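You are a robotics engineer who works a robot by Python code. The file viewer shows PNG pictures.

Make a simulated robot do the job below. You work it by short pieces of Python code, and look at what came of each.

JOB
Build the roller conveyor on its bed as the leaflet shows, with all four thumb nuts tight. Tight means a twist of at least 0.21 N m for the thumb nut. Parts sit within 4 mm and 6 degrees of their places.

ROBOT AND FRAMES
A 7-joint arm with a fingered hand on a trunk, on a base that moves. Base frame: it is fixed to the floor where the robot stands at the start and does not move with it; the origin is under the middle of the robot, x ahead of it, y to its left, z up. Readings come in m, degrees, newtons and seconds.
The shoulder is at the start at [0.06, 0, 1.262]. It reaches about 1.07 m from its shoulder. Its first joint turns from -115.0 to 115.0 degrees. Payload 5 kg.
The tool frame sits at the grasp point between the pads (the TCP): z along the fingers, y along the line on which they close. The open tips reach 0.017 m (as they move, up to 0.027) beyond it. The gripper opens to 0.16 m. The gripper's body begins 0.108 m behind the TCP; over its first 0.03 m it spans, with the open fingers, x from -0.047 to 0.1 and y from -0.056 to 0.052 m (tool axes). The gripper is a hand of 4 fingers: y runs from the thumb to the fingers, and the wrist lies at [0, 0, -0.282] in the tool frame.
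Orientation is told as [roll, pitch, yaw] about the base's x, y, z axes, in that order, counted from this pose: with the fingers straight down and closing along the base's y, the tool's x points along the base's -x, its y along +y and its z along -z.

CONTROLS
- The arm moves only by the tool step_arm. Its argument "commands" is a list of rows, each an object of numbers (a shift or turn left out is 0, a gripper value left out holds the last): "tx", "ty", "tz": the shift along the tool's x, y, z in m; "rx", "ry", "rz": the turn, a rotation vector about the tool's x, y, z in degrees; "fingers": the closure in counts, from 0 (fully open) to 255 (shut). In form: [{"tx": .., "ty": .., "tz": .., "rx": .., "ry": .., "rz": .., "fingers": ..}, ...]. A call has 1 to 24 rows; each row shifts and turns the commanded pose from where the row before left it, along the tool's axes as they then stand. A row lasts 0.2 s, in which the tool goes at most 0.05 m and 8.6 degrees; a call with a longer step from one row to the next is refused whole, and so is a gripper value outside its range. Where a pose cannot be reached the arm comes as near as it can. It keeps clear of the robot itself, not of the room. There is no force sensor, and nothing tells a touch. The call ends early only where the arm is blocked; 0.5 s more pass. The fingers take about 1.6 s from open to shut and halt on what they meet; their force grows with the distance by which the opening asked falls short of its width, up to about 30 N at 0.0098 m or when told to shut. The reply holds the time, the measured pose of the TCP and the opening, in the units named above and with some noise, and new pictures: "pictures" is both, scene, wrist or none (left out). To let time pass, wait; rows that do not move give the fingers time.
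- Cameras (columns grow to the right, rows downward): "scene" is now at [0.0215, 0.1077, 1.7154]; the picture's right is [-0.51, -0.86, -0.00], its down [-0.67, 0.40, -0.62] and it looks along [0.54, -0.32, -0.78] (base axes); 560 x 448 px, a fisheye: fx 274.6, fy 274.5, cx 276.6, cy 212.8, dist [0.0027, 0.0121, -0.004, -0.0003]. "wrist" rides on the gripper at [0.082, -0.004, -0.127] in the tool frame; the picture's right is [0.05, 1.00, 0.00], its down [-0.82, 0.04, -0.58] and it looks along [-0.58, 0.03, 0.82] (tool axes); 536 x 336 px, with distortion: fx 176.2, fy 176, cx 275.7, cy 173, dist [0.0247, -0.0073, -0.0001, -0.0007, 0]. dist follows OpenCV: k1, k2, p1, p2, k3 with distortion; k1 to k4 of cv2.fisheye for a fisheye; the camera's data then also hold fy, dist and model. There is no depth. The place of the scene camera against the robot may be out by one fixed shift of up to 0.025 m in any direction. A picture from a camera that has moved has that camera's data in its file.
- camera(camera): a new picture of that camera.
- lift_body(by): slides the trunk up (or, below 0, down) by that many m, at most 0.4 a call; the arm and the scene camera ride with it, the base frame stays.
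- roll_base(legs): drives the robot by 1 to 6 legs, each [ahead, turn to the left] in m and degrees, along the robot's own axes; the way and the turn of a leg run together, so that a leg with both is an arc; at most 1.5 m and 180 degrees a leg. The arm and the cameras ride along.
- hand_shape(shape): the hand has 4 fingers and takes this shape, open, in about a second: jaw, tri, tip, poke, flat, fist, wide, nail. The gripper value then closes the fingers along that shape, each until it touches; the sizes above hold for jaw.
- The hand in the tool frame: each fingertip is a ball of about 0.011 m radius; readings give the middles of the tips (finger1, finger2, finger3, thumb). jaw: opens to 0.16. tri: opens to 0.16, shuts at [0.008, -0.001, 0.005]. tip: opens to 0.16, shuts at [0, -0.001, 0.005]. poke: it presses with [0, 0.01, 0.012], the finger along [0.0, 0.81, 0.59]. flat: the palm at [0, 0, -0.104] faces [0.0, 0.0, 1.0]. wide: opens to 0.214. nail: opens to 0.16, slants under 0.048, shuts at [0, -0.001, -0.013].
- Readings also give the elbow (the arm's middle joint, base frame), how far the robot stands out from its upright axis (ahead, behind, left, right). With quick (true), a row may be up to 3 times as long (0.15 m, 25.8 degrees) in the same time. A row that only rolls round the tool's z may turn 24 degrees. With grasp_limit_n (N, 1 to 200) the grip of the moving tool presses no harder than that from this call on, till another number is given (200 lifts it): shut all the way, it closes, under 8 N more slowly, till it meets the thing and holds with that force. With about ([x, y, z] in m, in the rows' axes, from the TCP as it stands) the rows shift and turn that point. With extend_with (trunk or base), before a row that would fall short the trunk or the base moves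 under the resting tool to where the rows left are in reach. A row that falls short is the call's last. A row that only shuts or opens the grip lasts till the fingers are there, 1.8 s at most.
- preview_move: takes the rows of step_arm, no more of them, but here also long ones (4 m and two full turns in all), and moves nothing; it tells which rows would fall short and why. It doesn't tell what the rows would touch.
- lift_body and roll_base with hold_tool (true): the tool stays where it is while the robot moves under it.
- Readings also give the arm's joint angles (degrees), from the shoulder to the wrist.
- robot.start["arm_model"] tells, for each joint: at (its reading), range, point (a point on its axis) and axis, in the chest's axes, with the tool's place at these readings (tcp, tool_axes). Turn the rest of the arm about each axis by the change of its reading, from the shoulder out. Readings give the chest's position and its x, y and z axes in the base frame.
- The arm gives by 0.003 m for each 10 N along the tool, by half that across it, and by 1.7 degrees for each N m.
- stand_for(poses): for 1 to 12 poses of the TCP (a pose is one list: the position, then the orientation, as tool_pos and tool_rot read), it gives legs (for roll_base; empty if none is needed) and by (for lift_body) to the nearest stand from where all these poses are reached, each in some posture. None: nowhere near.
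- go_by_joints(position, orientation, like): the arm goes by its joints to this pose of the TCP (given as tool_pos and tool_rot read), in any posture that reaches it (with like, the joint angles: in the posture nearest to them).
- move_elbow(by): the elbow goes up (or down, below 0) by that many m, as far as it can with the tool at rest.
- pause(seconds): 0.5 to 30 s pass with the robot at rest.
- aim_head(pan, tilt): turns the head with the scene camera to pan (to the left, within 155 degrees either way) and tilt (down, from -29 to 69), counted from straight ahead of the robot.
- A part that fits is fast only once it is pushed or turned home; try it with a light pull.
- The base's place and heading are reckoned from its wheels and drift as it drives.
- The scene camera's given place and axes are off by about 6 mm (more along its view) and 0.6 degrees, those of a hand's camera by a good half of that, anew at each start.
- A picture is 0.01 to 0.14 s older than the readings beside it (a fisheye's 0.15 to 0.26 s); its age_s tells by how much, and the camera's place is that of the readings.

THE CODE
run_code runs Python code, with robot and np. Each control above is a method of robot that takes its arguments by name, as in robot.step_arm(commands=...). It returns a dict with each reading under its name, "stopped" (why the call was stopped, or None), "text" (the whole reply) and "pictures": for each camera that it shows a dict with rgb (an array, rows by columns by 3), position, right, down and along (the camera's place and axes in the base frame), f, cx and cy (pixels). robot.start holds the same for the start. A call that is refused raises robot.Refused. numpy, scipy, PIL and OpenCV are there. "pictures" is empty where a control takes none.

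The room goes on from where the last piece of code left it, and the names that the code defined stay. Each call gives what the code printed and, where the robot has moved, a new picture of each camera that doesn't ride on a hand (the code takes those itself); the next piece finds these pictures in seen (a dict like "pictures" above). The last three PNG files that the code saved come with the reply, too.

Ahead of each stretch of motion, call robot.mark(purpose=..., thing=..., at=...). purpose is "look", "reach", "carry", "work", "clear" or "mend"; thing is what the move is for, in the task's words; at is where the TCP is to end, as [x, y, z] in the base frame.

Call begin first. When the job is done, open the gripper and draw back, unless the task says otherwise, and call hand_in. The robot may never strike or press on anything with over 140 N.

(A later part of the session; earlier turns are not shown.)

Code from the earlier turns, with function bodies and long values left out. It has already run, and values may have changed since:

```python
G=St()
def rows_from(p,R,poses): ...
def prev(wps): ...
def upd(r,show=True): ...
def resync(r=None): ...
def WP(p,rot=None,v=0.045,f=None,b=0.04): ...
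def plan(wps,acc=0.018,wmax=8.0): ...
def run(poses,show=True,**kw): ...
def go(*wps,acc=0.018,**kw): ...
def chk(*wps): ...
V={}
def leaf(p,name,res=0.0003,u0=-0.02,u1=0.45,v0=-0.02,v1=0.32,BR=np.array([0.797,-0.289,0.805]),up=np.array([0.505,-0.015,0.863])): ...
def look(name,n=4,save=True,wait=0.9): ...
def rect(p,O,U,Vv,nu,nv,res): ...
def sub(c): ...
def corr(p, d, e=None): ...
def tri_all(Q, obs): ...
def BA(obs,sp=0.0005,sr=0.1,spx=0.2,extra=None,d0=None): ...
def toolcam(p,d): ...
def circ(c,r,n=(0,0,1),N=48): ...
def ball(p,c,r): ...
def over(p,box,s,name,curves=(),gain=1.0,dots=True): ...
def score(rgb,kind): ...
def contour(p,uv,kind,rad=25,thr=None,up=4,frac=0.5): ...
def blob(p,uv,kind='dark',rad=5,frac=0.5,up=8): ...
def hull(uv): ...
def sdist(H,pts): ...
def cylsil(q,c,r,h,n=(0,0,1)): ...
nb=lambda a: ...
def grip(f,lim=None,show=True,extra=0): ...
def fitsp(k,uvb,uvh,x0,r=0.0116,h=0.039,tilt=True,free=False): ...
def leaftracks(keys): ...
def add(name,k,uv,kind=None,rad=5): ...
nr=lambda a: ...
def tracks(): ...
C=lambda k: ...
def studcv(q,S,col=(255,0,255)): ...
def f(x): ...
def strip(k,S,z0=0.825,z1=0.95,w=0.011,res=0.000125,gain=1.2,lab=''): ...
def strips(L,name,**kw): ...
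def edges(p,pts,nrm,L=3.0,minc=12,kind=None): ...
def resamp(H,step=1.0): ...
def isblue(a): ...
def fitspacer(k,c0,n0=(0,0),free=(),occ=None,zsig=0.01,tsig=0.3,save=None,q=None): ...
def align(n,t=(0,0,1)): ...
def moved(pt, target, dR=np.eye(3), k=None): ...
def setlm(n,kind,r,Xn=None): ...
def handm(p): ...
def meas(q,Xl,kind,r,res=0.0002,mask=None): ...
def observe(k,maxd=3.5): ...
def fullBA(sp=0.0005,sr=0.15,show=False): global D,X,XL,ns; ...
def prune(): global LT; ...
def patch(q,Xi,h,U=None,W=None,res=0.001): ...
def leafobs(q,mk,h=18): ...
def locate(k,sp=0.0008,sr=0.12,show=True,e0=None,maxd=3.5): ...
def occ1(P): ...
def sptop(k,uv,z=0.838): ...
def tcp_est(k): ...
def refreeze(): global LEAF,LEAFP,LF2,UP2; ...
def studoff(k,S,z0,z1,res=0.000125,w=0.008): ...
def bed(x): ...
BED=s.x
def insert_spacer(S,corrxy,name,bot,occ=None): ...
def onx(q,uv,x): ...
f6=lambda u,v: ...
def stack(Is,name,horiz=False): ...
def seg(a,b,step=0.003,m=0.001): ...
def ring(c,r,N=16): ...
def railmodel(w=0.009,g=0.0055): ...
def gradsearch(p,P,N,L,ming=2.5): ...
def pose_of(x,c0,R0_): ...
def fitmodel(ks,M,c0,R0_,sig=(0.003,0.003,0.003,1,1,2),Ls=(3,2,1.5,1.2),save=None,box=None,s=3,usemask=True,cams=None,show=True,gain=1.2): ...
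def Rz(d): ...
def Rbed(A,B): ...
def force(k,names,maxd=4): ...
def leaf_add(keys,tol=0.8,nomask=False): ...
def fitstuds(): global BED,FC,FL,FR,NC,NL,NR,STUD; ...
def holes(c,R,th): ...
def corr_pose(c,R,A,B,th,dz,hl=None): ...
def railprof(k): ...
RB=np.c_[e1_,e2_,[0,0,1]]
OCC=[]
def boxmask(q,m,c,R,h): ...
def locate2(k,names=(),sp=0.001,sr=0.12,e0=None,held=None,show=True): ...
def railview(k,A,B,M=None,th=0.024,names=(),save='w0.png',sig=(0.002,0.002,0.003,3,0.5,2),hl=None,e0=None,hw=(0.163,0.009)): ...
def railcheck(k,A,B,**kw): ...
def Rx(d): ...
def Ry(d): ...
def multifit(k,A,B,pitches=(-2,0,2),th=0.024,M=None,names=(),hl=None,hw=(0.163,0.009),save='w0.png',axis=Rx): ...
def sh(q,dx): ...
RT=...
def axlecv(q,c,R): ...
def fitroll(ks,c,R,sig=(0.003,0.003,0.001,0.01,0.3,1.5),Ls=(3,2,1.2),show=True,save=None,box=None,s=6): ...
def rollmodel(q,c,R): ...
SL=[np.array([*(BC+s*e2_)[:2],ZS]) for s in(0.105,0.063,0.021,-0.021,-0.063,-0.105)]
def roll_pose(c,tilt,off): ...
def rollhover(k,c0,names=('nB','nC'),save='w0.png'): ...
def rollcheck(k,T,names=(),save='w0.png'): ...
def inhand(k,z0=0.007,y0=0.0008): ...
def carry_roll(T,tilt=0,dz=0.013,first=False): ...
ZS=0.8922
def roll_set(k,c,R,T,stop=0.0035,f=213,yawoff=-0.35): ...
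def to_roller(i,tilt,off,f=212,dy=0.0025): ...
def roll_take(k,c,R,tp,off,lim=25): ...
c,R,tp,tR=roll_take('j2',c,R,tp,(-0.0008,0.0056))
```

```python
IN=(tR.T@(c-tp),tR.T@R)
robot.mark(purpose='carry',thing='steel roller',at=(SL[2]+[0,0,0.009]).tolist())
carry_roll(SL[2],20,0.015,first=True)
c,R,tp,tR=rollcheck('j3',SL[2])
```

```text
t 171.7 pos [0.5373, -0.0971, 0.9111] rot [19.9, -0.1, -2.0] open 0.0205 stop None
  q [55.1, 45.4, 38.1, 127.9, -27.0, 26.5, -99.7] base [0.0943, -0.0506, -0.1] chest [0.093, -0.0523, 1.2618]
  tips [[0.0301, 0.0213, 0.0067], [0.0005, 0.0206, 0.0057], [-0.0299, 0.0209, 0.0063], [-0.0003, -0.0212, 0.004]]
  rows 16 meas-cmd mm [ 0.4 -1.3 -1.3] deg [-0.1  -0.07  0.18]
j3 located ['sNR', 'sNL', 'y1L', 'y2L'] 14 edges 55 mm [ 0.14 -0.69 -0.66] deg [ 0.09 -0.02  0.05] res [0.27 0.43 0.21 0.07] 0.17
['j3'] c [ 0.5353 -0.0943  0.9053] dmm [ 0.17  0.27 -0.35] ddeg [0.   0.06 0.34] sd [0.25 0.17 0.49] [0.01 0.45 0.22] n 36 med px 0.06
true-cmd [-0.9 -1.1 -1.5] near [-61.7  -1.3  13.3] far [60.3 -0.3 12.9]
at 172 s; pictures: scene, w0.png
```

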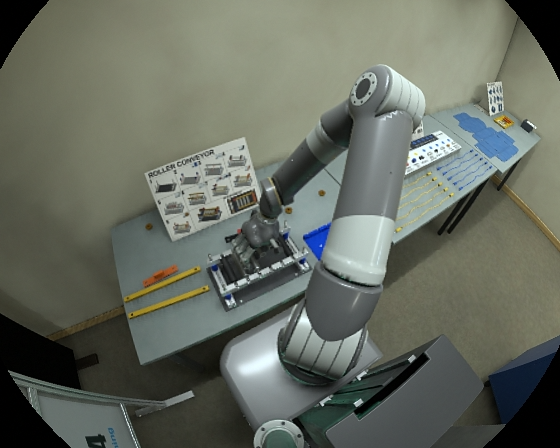

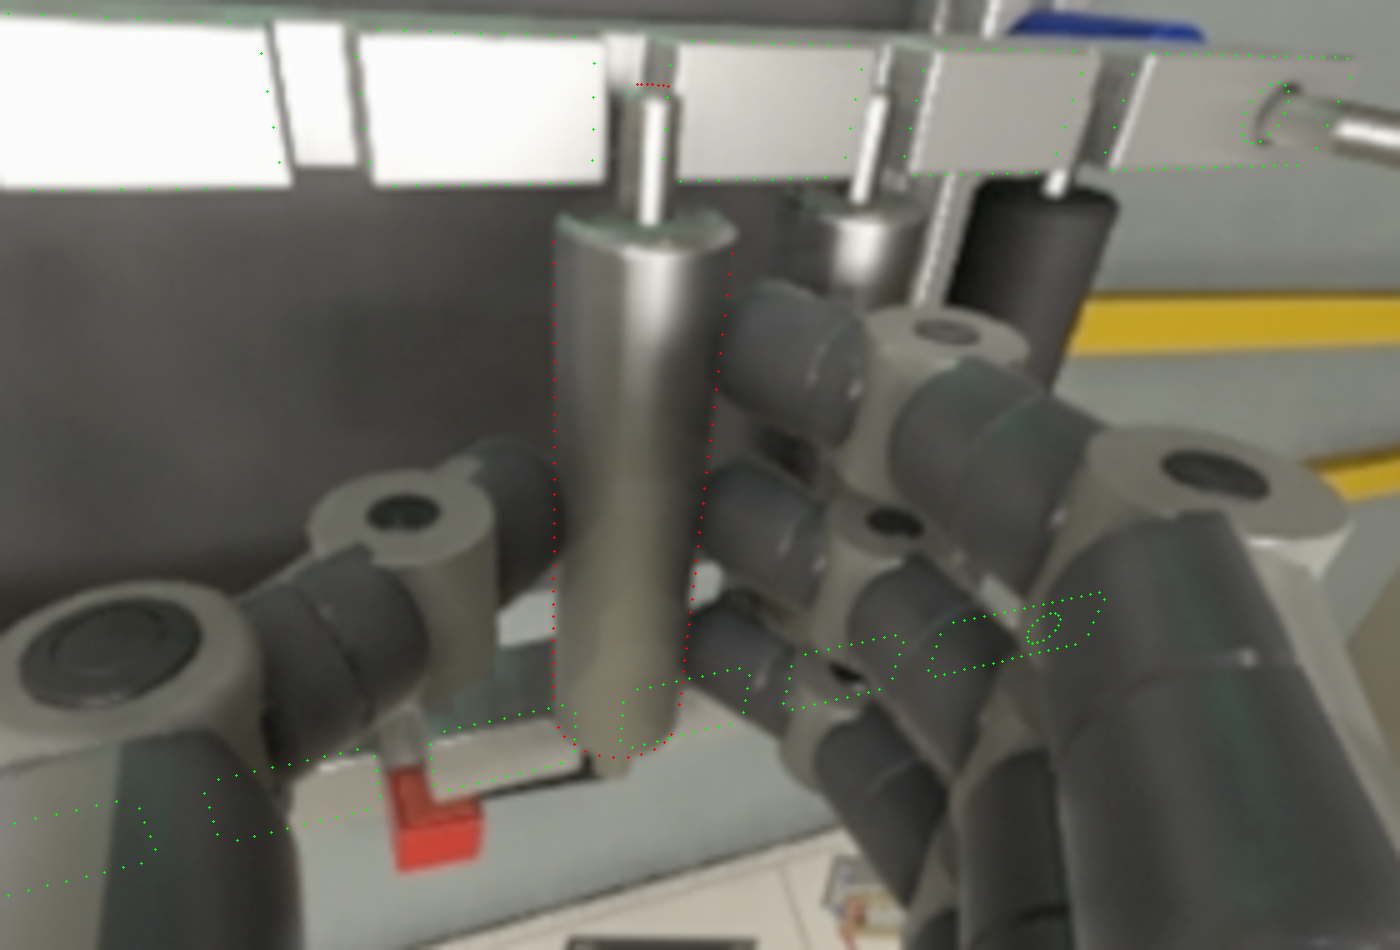

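```python
c,R=roll_set('j4',c,R,SL[2])
```

```text
t 172.5 pos [0.5371, -0.0977, 0.9026] rot [19.9, 0.1, -2.9] open 0.0206 stop None
  q [53.9, 46.5, 36.9, 127.6, -27.0, 25.0, -98.5] base [0.0943, -0.0506, -0.1] chest [0.0932, -0.0526, 1.2618]
  tips [[0.0299, 0.02, 0.0068], [0.0005, 0.0206, 0.0057], [-0.0299, 0.0209, 0.0063], [-0.0003, -0.0212, 0.004]]
  rows 3 meas-cmd mm [-0.5 -2.6 -0.2] deg [-0.09  0.14  0.1 ]
j4 located ['sNR', 'sNL', 'y1L', 'y2L'] 14 edges 59 mm [ 0.02 -0.53 -0.84] deg [0.12 0.05 0.06] res [0.32 0.69 0.16 0.35] 0.18
['j4'] c [ 0.537  -0.0935  0.8921] dmm [ 0.94 -0.01 -0.12] ddeg [0.   0.14 0.11] sd [0.19 0.23 0.67] [0.01 0.76 0.28] n 47 med px 0.09
seat error [ 0.9  0.  -0.1]
at 173 s; pictures: scene, w1.png
```

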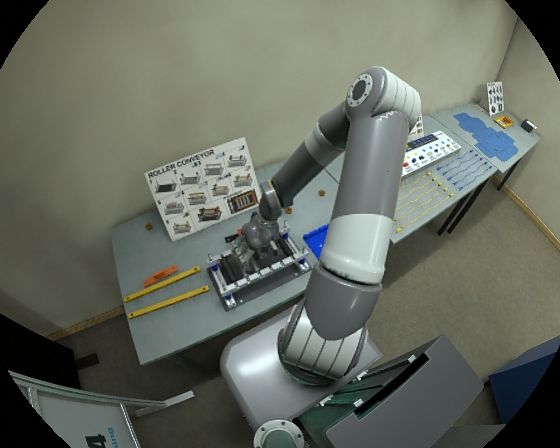

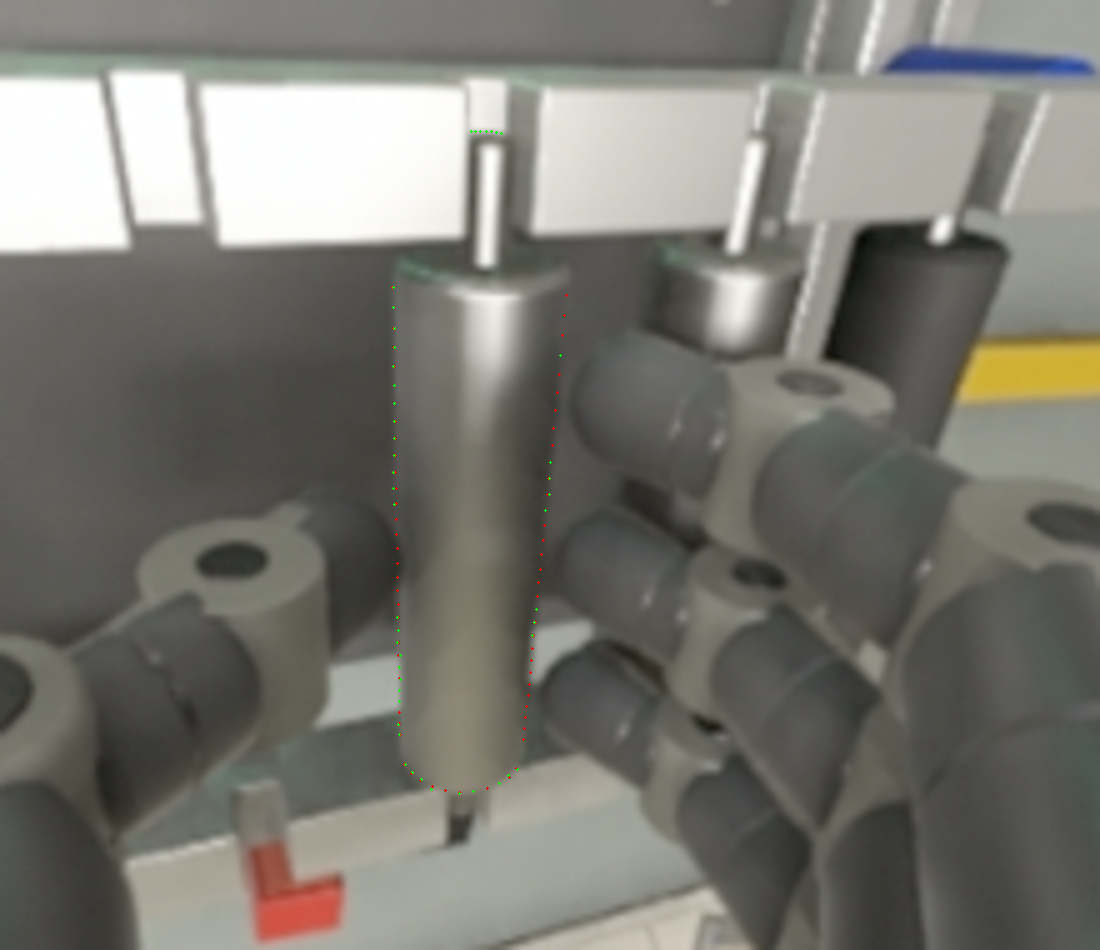

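```python
off=(0.0035,0.0064)
to_roller(4,-10,off,dy=0.0008)
c,R,tp,tR=rollhover('k1',RT[4])
```

```text
t 177.2 pos [0.4923, -0.5305, 0.853] rot [-10.1, 0.0, -2.5] open 0.0258 stop None
  q [62.9, 54.2, 14.6, 99.8, -53.0, 29.6, -109.0] base [0.0943, -0.0506, -0.1] chest [0.0931, -0.0525, 1.2618]
  tips [[0.0306, 0.0243, 0.0069], [0.0, 0.0242, 0.0059], [-0.0296, 0.024, 0.0074], [0.0004, -0.0259, 0.0042]]
  rows 17 meas-cmd mm [ 0.4 -1.5 -0.1] deg [-0.1  0.  -0.1]
k1 located [] 0 edges 0 mm [0. 0. 0.] deg [0. 0. 0.] res [] 0.0
['k1'] c [ 0.4935 -0.5346  0.8191] dmm [ 1.67 -1.31  0.41] ddeg [-0.   -0.02 -0.25] sd [0.19 0.12 0.26] [0.01 0.1  0.2 ] n 66 med px 0.28
in tool [-0.001   0.0017  0.0357] tips [[0.0306, 0.0243, 0.0069], [0.0, 0.0242, 0.0059], [-0.0296, 0.024, 0.0074], [0.0004, -0.0259, 0.0042]]
at 177 s; pictures: scene, w0.png
```

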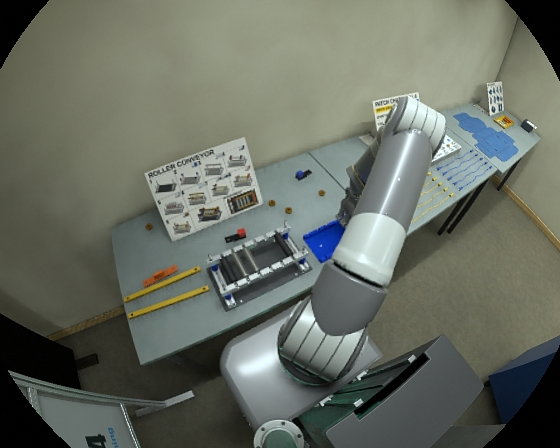

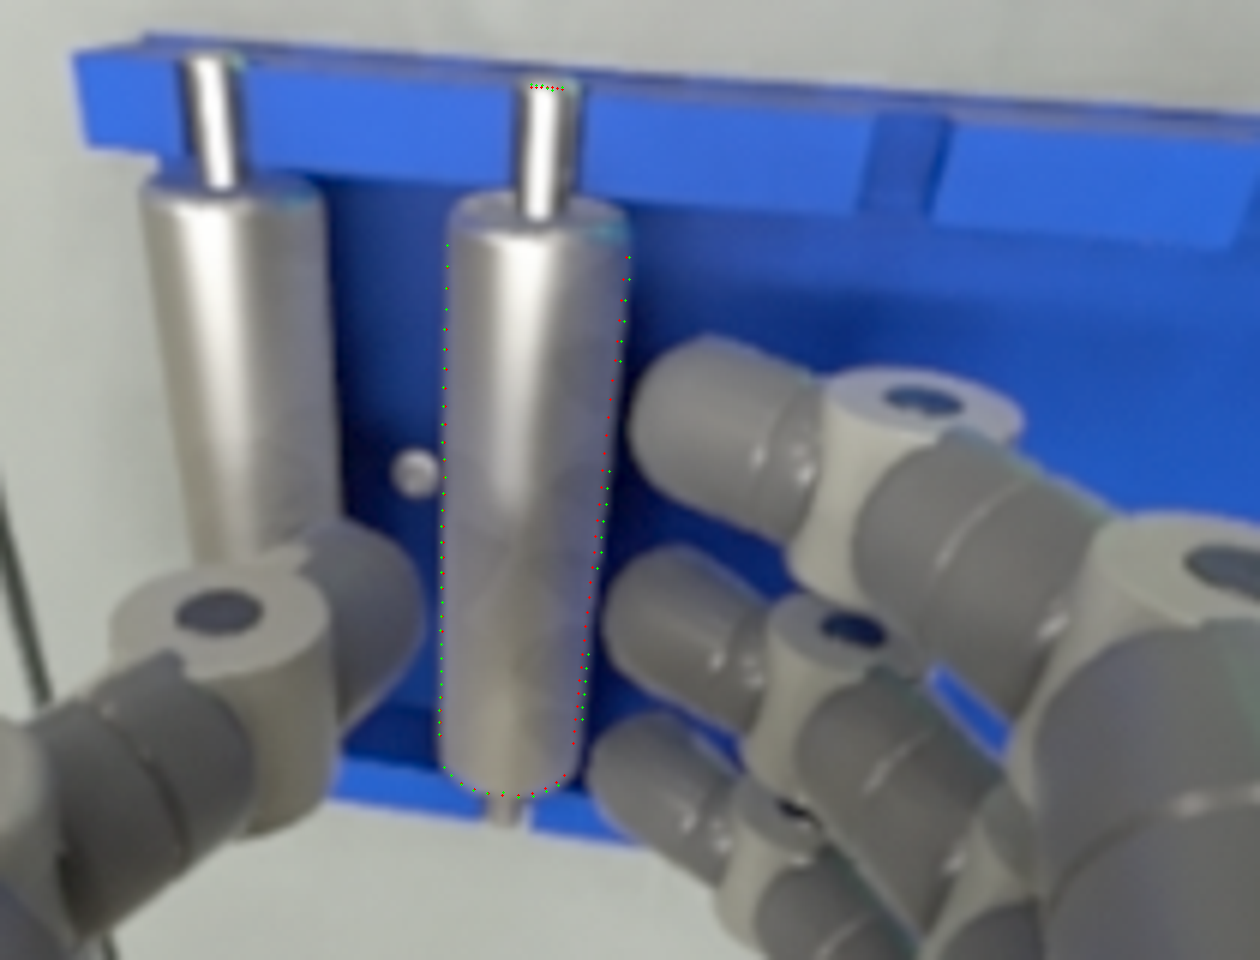

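```python
c,R,tp,tR=roll_take('k2',c,R,tp,off)
```

```text
t 178.3 pos [0.4925, -0.5322, 0.825] rot [-10.1, 0.0, -2.6] open 0.0258 stop None
  q [61.5, 57.7, 12.9, 98.0, -53.7, 27.3, -106.7] base [0.0943, -0.0506, -0.1] chest [0.0927, -0.0521, 1.2619]
  tips [[0.0306, 0.0243, 0.0069], [0.0, 0.0242, 0.0059], [-0.0296, 0.024, 0.0074], [0.0006, -0.025, 0.0046]]
  rows 3 meas-cmd mm [-0.5 -1.8  1. ] deg [-0.1  0.  -0.2]
t 180.9 pos [0.4928, -0.5316, 0.8252] rot [-10.1, 0.0, -2.5] open 0.0208 stop None
  q [61.6, 57.7, 12.9, 98.0, -53.7, 27.3, -106.8] base [0.0943, -0.0506, -0.1] chest [0.093, -0.0525, 1.2618]
  tips [[0.0303, 0.0196, 0.0061], [-0.0007, 0.0187, 0.0064], [-0.0303, 0.0186, 0.006], [-0.0004, -0.0233, 0.0046]]
['k2'] c [ 0.4915 -0.5327  0.82  ] dmm [-0.84 -1.12  1.41] ddeg [-0.   -0.03 -0.27] sd [0.14 0.14 0.39] [0.01 0.2  0.18] n 42 med px 0.14
in tool [ 0.0013 -0.0011  0.0046]
at 181 s; pictures: scene, w0.png
```

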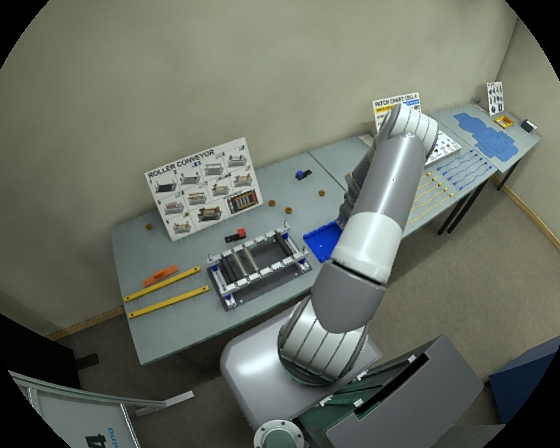

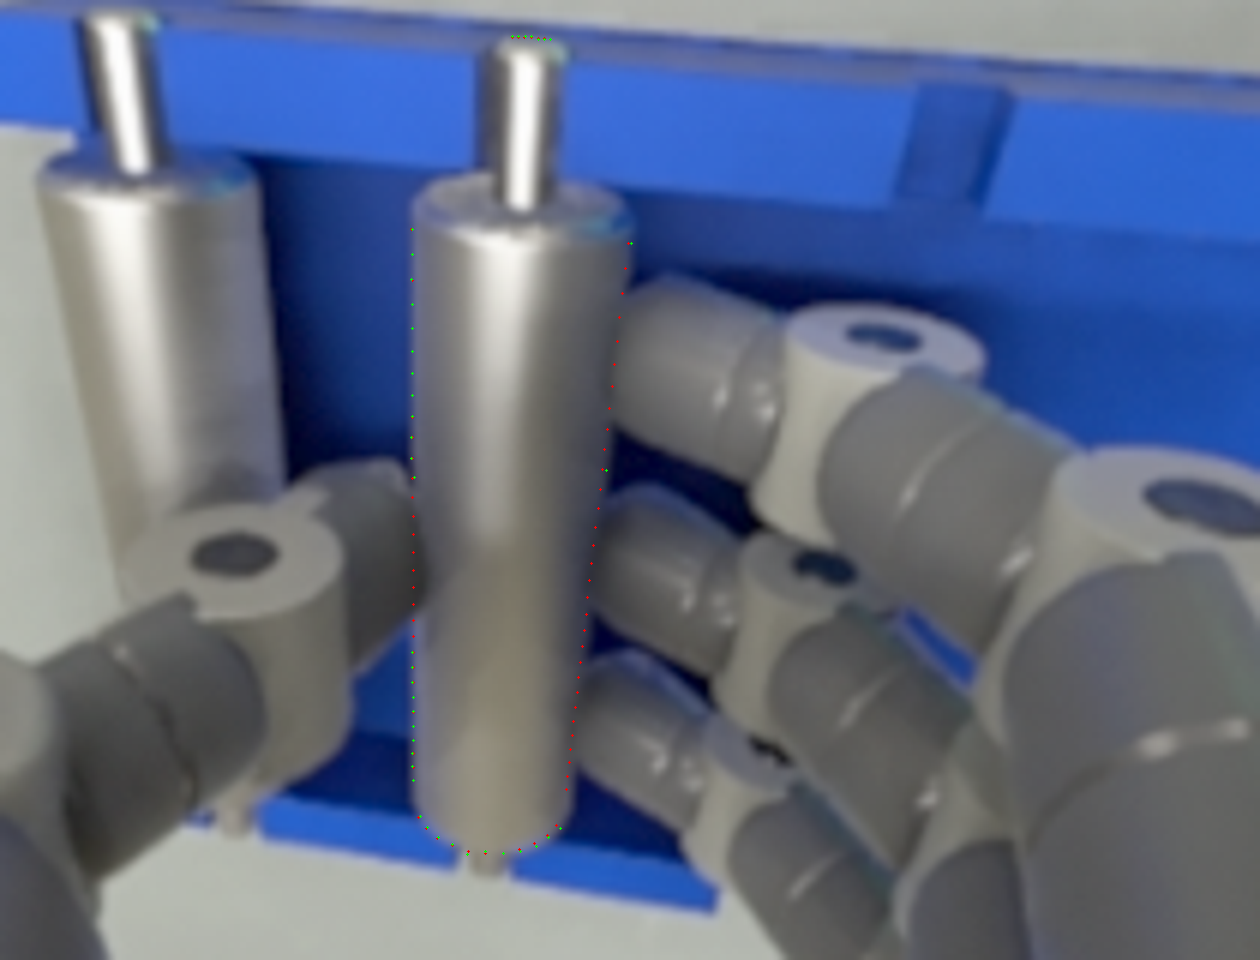

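```python
IN=(tR.T@(c-tp),tR.T@R)
robot.mark(purpose='carry',thing='steel roller',at=(SL[3]+[0,0,0.009]).tolist())
carry_roll(SL[3],20,0.015,first=True)
c,R,tp,tR=rollcheck('k3',SL[3])
```

```text
t 185.2 pos [0.5368, -0.1377, 0.9116] rot [19.9, -0.1, -2.3] open 0.0211 stop None
  q [59.8, 46.4, 38.2, 125.4, -28.3, 30.3, -105.2] base [0.0943, -0.0506, -0.1] chest [0.093, -0.0523, 1.262]
  tips [[0.0303, 0.0196, 0.0061], [-0.0007, 0.0187, 0.0064], [-0.0303, 0.0186, 0.006], [-0.0004, -0.0233, 0.0046]]
  rows 19 meas-cmd mm [ 1.2 -1.6 -0.3] deg [-0.1  -0.02 -0.03]
k3 located ['sNR', 'sNL', 'y1L', 'y2L'] 14 edges 55 mm [-0.8  -2.17 -0.11] deg [ 0.02 -0.06  0.03] res [0.15 0.29 0.25 0.19] 0.18
['k3'] c [ 0.5348 -0.137   0.9067] dmm [ 0.16 -0.11  0.71] ddeg [-0.   -0.14 -0.03] sd [0.26 0.19 0.56] [0.01 0.46 0.23] n 35 med px 0.11
true-cmd [ 0.3 -1.4 -1.2] near [-60.5  -1.4  14.4] far [61.5 -1.5 14.7]
at 185 s; pictures: scene, w0.png
```

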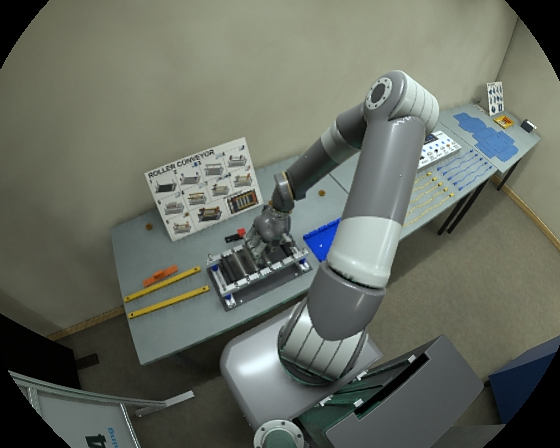

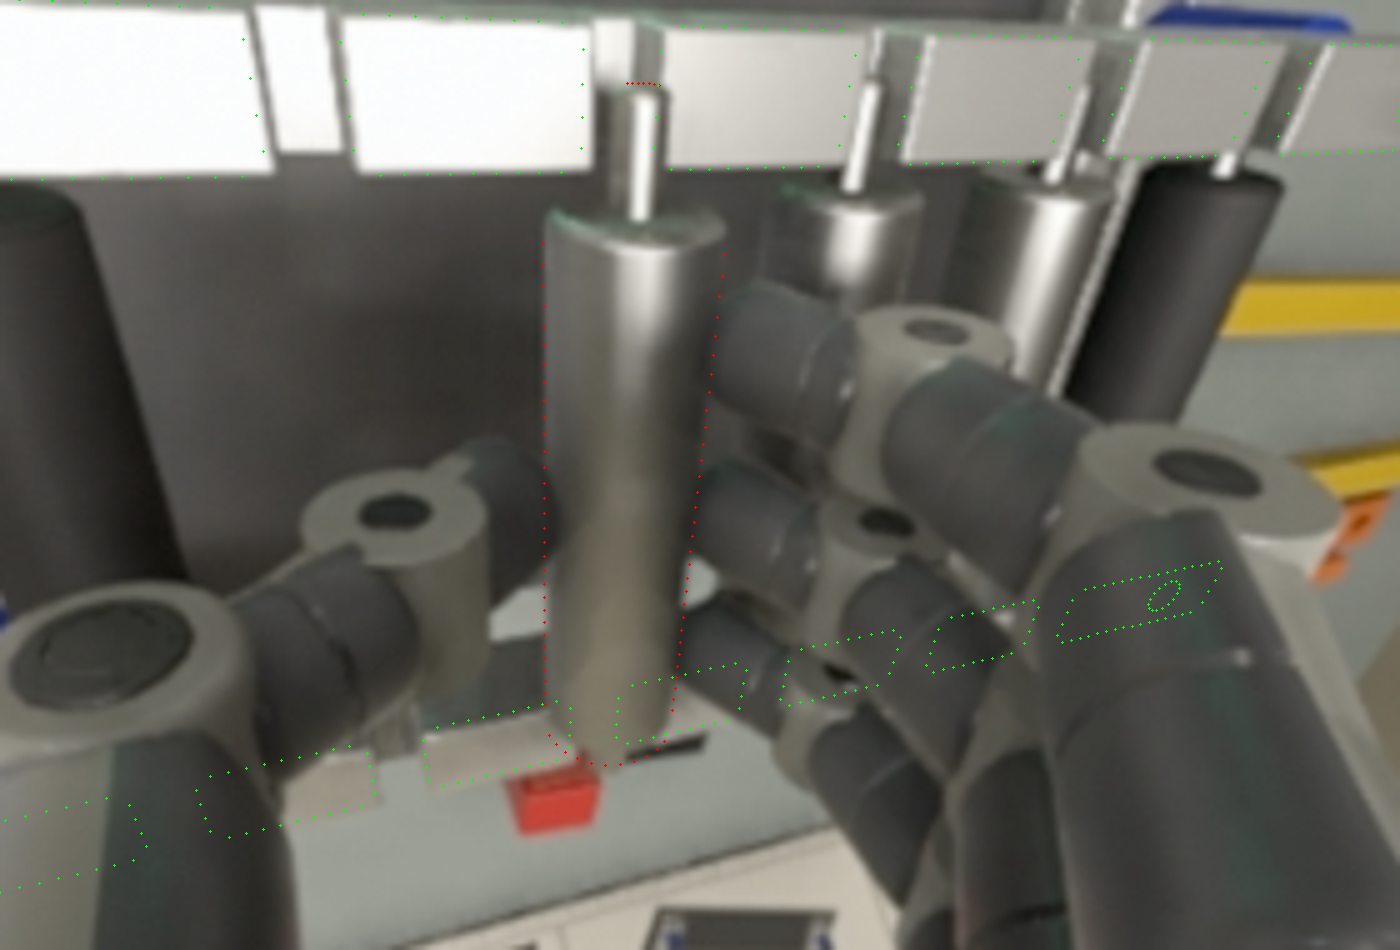

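```python
c,R=roll_set('k4',c-[0,0.0004,0],R,SL[3])
```

```text
t 186.0 pos [0.5348, -0.1375, 0.9006] rot [19.8, -0.2, -2.3] open 0.0212 stop None
  q [58.7, 47.5, 37.0, 125.2, -28.7, 28.8, -104.4] base [0.0943, -0.0506, -0.1] chest [0.0931, -0.0526, 1.2619]
  tips [[0.0303, 0.0196, 0.0061], [-0.0007, 0.0187, 0.0064], [-0.0303, 0.0186, 0.006], [-0.0004, -0.0233, 0.0046]]
  rows 3 meas-cmd mm [-0.3 -3.3 -0.3] deg [-0.21 -0.12  0.28]
k4 located ['sNR', 'sNL', 'y1L'] 13 edges 58 mm [-1.17 -1.38  0.28] deg [0.13 0.01 0.07] res [0.21 0.36 0.23] 0.15
['k4'] c [ 0.5349 -0.1358  0.8919] dmm [ 0.56 -0.35 -0.28] ddeg [0.   0.17 0.21] sd [0.2  0.22 0.7 ] [0.01 0.79 0.27] n 51 med px 0.08
seat error [ 0.6 -0.3 -0.3]
at 187 s; pictures: scene, w1.png
```

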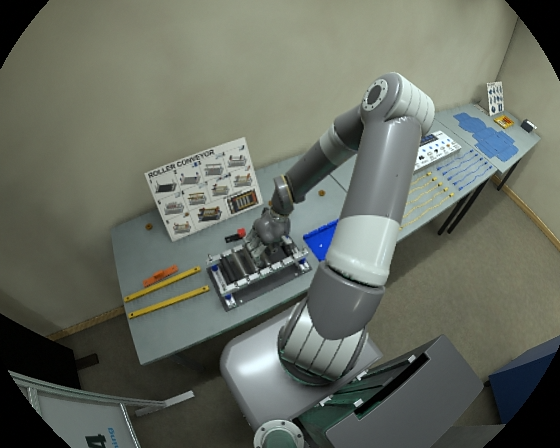

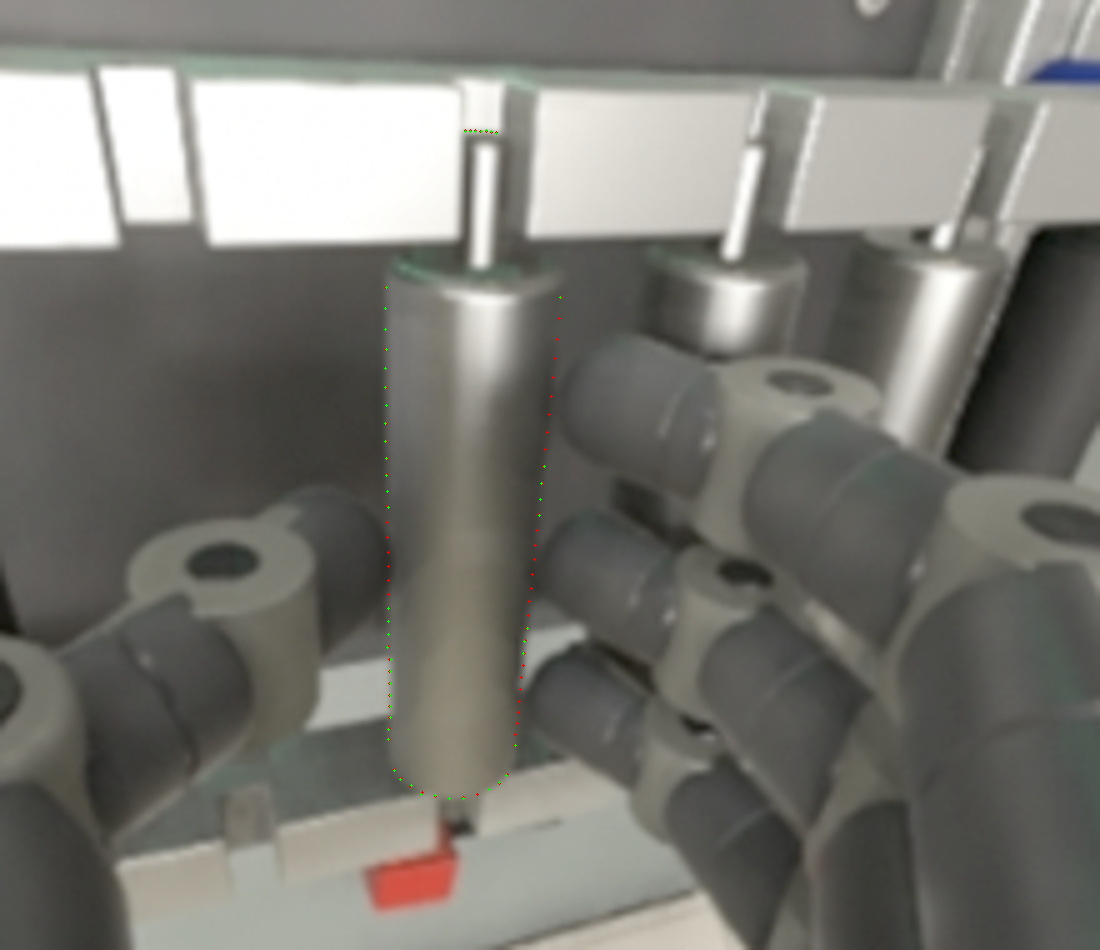

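```python
off=(0.0005,0.0092)
to_roller(5,0,off,f=207,dy=0.0008)
c,R,tp,tR=rollhover('l1',RT[5])
```

```text
t 191.0 pos [0.4908, -0.5803, 0.8567] rot [-0.2, 0.0, -2.3] open 0.0304 stop None
  q [74.2, 62.7, 25.3, 82.9, -47.6, 49.0, -135.4] base [0.0943, -0.0506, -0.1] chest [0.0933, -0.0529, 1.2626]
  tips [[0.0294, 0.0249, 0.0062], [0.0007, 0.0258, 0.006], [-0.0297, 0.0253, 0.006], [0.0, -0.0279, 0.0037]]
  rows 17 meas-cmd mm [ 1.  -1.4  0.8] deg [-0.2   0.01  0.1 ]
l1 located [] 0 edges 4 mm [-0.07  0.   -0.08] deg [-0.01  0.01  0.01] res [] 0.0
['l1'] c [ 0.4909 -0.5796  0.819 ] dmm [1.09 0.6  0.29] ddeg [ 0.    0.   -0.06] sd [0.2  0.11 0.26] [0.01 0.1  0.21] n 77 med px 0.3
in tool [-0.0011 -0.      0.0369] tips [[0.0294, 0.0249, 0.0062], [0.0007, 0.0258, 0.006], [-0.0297, 0.0253, 0.006], [0.0, -0.0279, 0.0037]]
at 191 s; pictures: scene, w0.png
```

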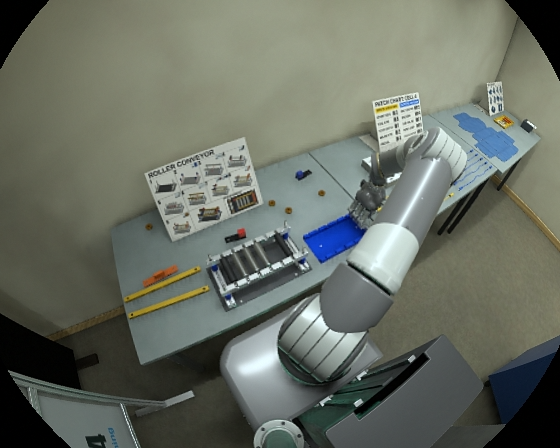

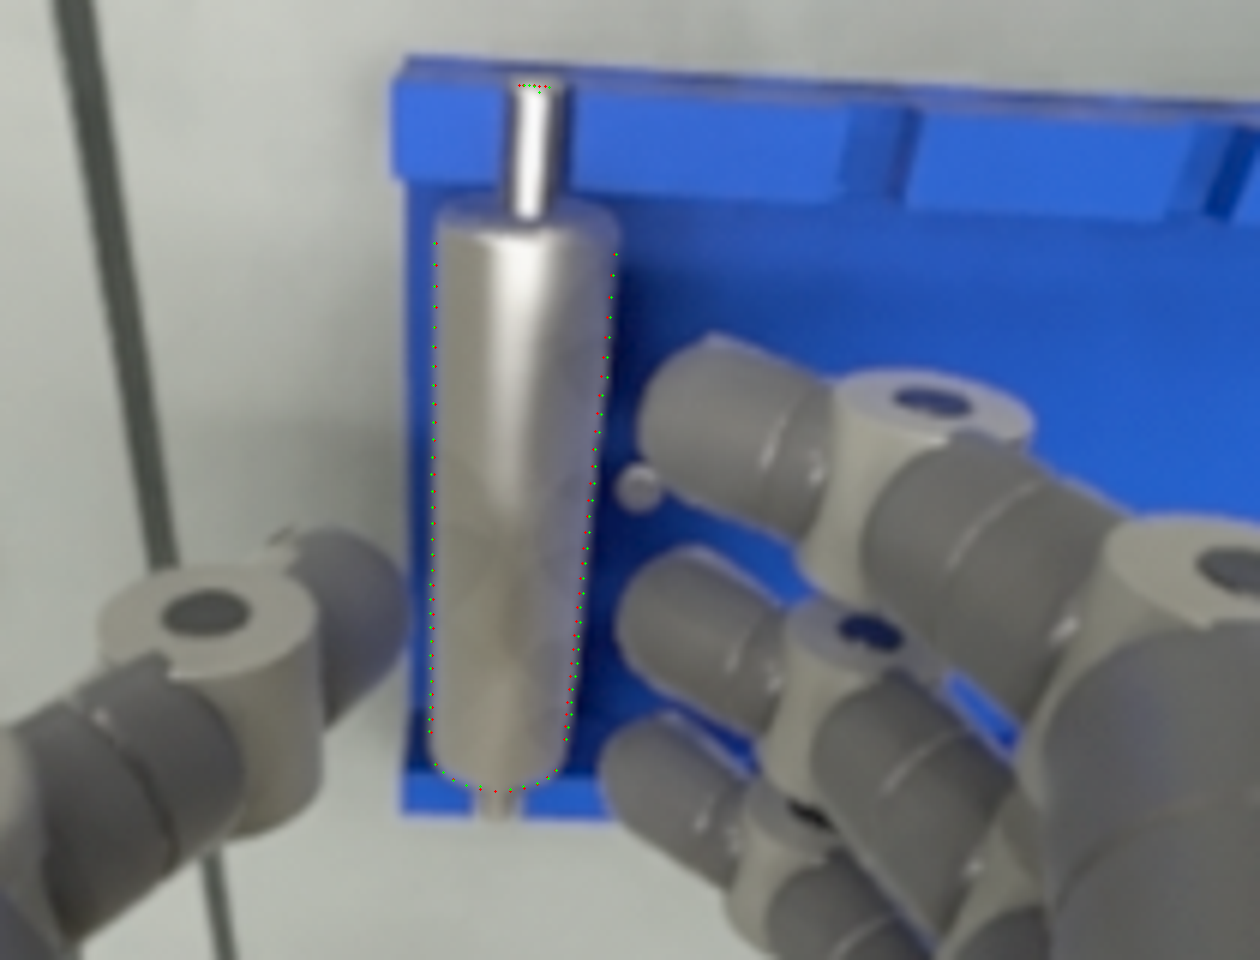

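```python
c,R,tp,tR=roll_take('l2',c,R,tp,(0.0012,0.0088))
```

```text
t 192.0 pos [0.4908, -0.5802, 0.8271] rot [-0.2, 0.0, -2.3] open 0.0304 stop None
  q [73.4, 65.8, 24.3, 81.3, -47.9, 47.0, -134.4] base [0.0943, -0.0506, -0.1] chest [0.0934, -0.0531, 1.2626]
  tips [[0.0294, 0.0249, 0.0062], [0.0007, 0.0258, 0.006], [-0.0297, 0.0253, 0.006], [0.0, -0.0279, 0.0037]]
  rows 3 meas-cmd mm [-0.1 -2.  -0.7] deg [-0.2   0.01  0.1 ]
t 194.8 pos [0.4906, -0.5803, 0.8274] rot [-0.2, 0.0, -2.4] open 0.0209 stop None
  q [73.4, 65.8, 24.3, 81.4, -47.9, 46.9, -134.3] base [0.0943, -0.0506, -0.1] chest [0.0933, -0.0531, 1.2626]
  tips [[0.03, 0.0199, 0.0063], [-0.0002, 0.0214, 0.0058], [-0.03, 0.0212, 0.0062], [0.0005, -0.0225, 0.003]]
['l2'] c [ 0.4893 -0.5787  0.8205] dmm [-0.49  0.15 -1.29] ddeg [0.   0.07 0.28] sd [0.16 0.09 0.39] [0.01 0.2  0.16] n 39 med px 0.09
in tool [0.001  0.0004 0.0071]
at 195 s; pictures: scene, w0.png
```

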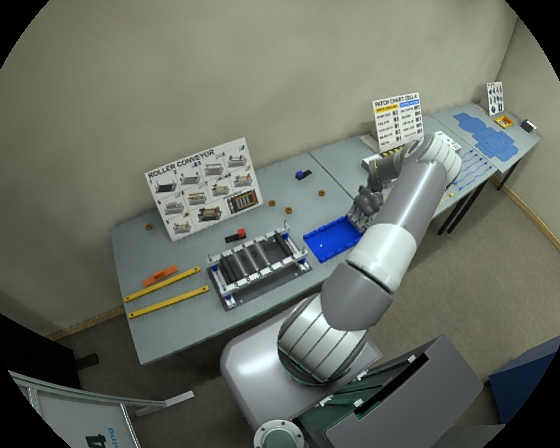

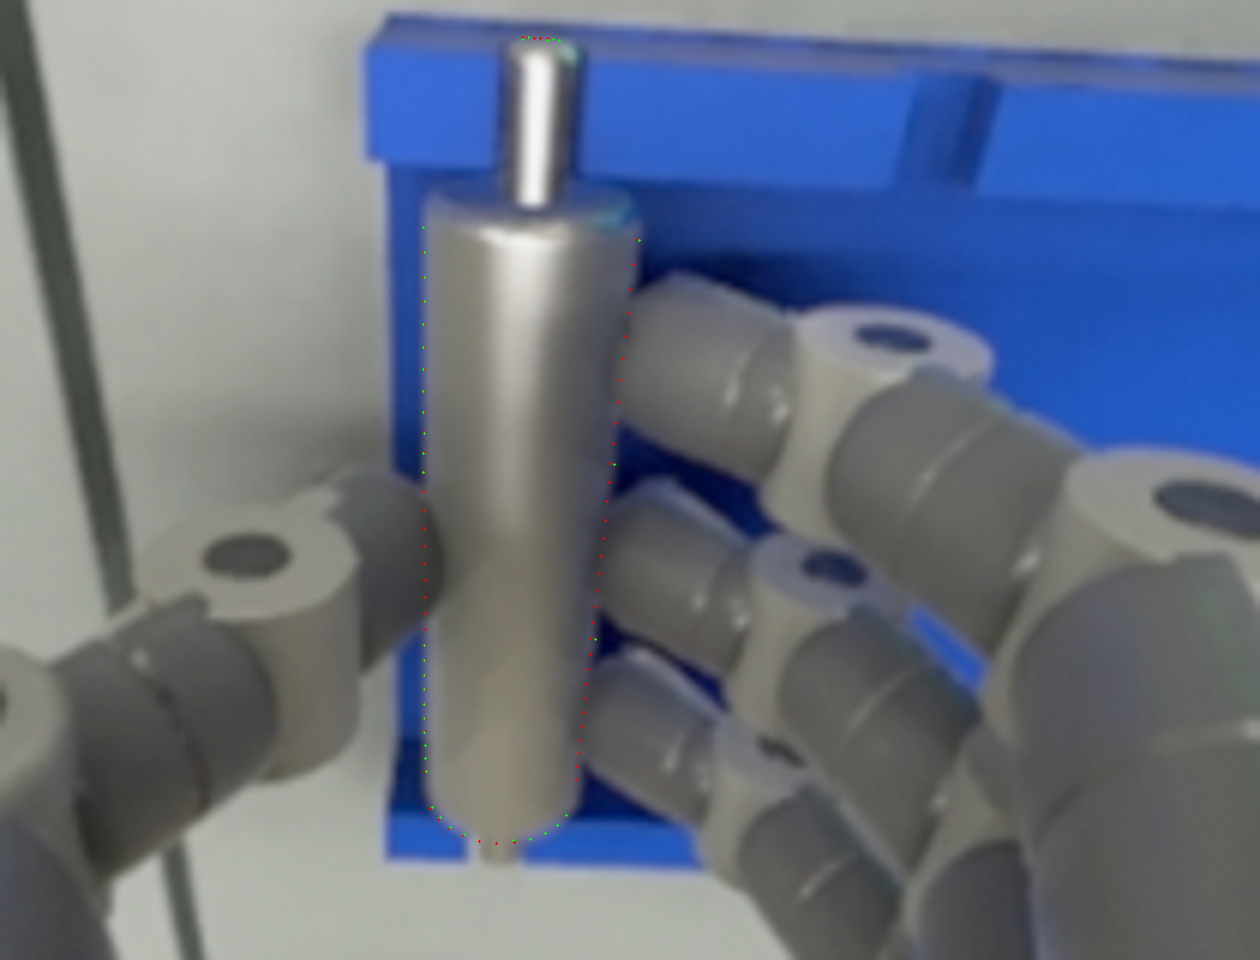

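```python
IN=(tR.T@(c-tp),tR.T@R)
robot.mark(purpose='carry',thing='steel roller',at=(SL[4]+[0,0,0.015]).tolist())
carry_roll(SL[4]+[0,0.0012,0],1,0.018,first=True)
c,R,tp,tR=rollcheck('l3',SL[4])
print(tR.T@(c-tp),G.last['fingertips'])
```

```text
t 199.0 pos [0.5333, -0.1783, 0.9177] rot [0.8, 0.3, -2.5] open 0.0208 stop None
  q [42.4, 36.7, 25.9, 129.0, -46.6, 26.2, -77.5] base [0.0943, -0.0506, -0.1] chest [0.094, -0.0533, 1.2618]
  tips [[0.03, 0.0199, 0.0063], [0.0002, 0.0196, 0.007], [-0.03, 0.0212, 0.0062], [0.0005, -0.0225, 0.003]]
  rows 19 meas-cmd mm [-0.2 -1.4  0.4] deg [-0.19  0.3   0.15]
l3 located ['sNR', 'sNL', 'eL'] 15 edges 55 mm [-0.49 -0.18 -0.61] deg [-0.05 -0.02 -0.03] res [0.14 0.17 0.39] 0.17
['l3'] c [ 0.5329 -0.1772  0.9085] dmm [ 0.6   0.08 -1.18] ddeg [0.   0.35 0.62] sd [0.16 0.14 0.49] [0.01 0.45 0.22] n 41 med px 0.13
true-cmd [-0.3 -1.  -0.5] near [-60.7  -0.5  17.1] far [61.3  1.1 15.6]
[0.0004 0.0005 0.0083] [[0.03, 0.0199, 0.0063], [0.0002, 0.0196, 0.007], [-0.03, 0.0212, 0.0062], [0.0005, -0.0225, 0.003]]
at 199 s; pictures: scene, w0.png
```

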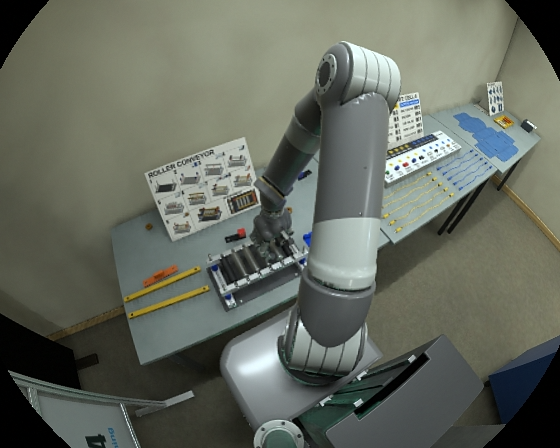

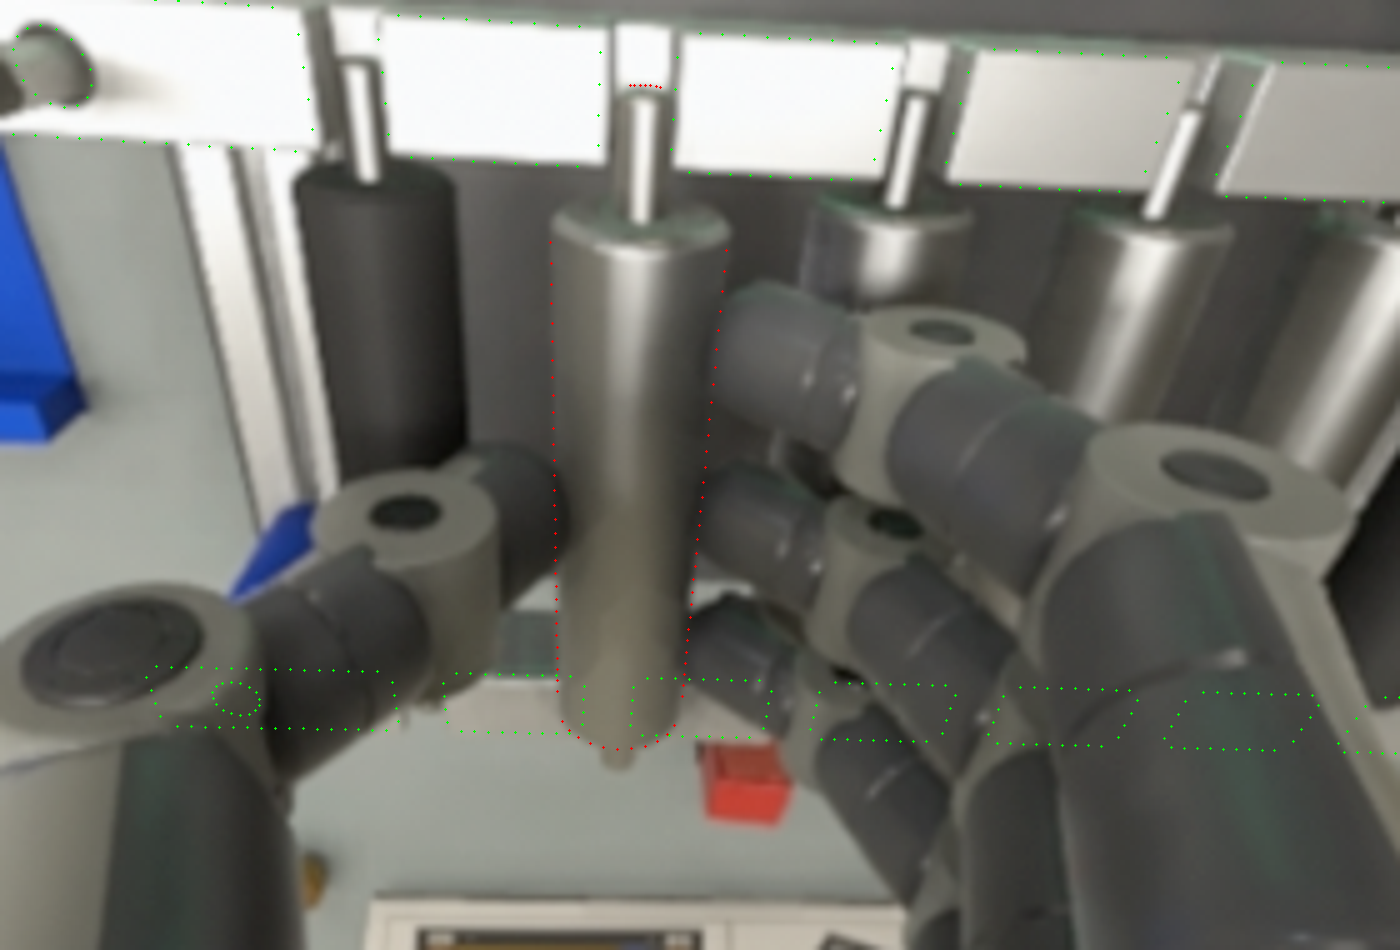

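```python
c,R=roll_set('l4',c,R,SL[4],stop=0.0070,f=215,yawoff=0.0)
print(G.last['opening'],G.last['fingertips'])
```

```text
t 199.9 pos [0.5345, -0.1795, 0.9106] rot [0.9, 0.0, -3.3] open 0.0208 stop None
  q [41.0, 37.7, 24.1, 128.9, -47.2, 24.3, -75.2] base [0.0943, -0.0506, -0.1] chest [0.0938, -0.0537, 1.2619]
  tips [[0.03, 0.0199, 0.0063], [0.0002, 0.0196, 0.007], [-0.03, 0.0212, 0.0062], [0.0005, -0.0225, 0.003]]
  rows 2 meas-cmd mm [ 1.3 -2.4  2.7] deg [-0.1   0.    0.08]
l4 located ['sNR', 'sNL'] 15 edges 55 mm [-0.84  0.12 -0.57] deg [-0.02 -0.05  0.02] res [0.18 0.35] 0.15
['l4'] c [ 0.5339 -0.1781  0.8932] dmm [ 1.32 -0.6   0.97] ddeg [-0.   -0.32  0.04] sd [0.24 0.17 1.61] [0.01 0.96 0.25] n 31 med px 0.12
seat error [ 1.3 -0.5  1. ]
0.0245 [[0.0302, 0.0209, 0.0058], [0.0004, 0.0222, 0.006], [-0.0301, 0.0223, 0.0062], [-0.0007, -0.0222, 0.003]]
at 201 s; pictures: scene, w1.png
```

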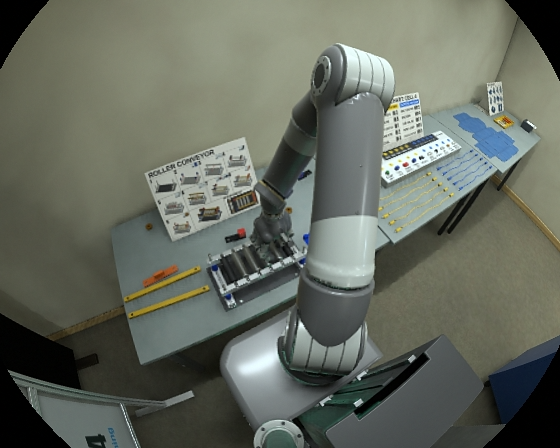

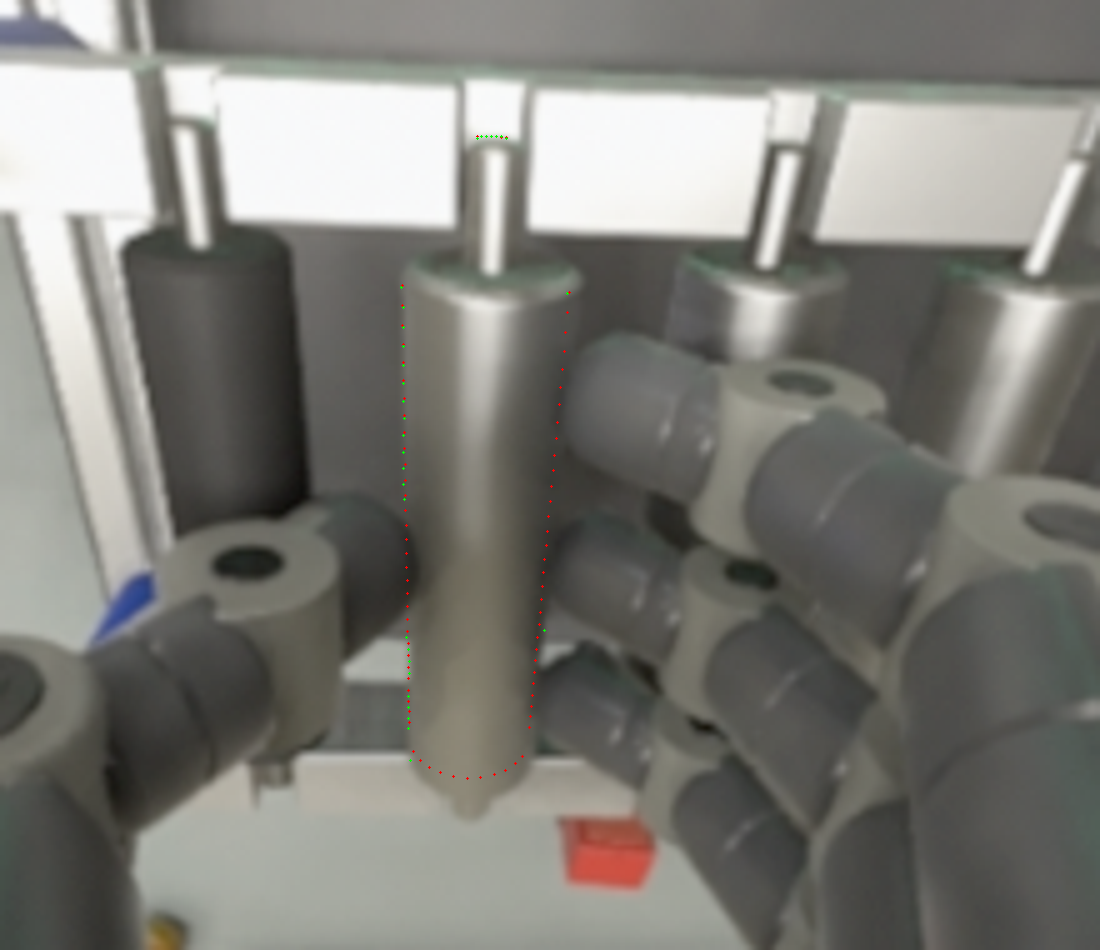

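```python
look('l5',4,save=False,wait=0.5); locate2('l5',held=(SL[4],RB,np.array([0.065,0.013,0.013])))
tp,tR=tcp_est('l5')
c,R=fitroll(['l5'],SL[4]+[0,0,0.006],RB,sig=(0.002,0.002,0.005,0.01,4,1.5),save='w1.png',box=(180,50,400,240),s=5); print('seat error',np.round(RB.T@(c-SL[4])*1e3,1), 'near',np.round(RB.T@(c-0.061*R[:,0]-SL[4])*1e3,1),'far',np.round(RB.T@(c+0.061*R[:,0]-SL[4])*1e3,1),tR.T@(c-tp))
over(V['l5'],(225,175,325,235),12,'w0.png',[],gain=1.3)
```

```text
l5 located ['sNR', 'sNL'] 15 edges 55 mm [-0.85  0.14 -0.58] deg [-0.02 -0.05  0.02] res [0.17 0.35] 0.15
['l5'] c [ 0.533  -0.1776  0.9002] dmm [ 0.43 -0.15  2.04] ddeg [ 0.    0.18 -0.06] sd [0.41 0.15 1.77] [0.01 2.01 0.21] n 41 med px 0.09
seat error [ 0.4 -0.1  8. ] near [-60.6  -0.1   8.2] far [61.4 -0.2  7.9] [0.0002 0.0008 0.0084]
at 201 s; pictures: w1.png, w0.png
```

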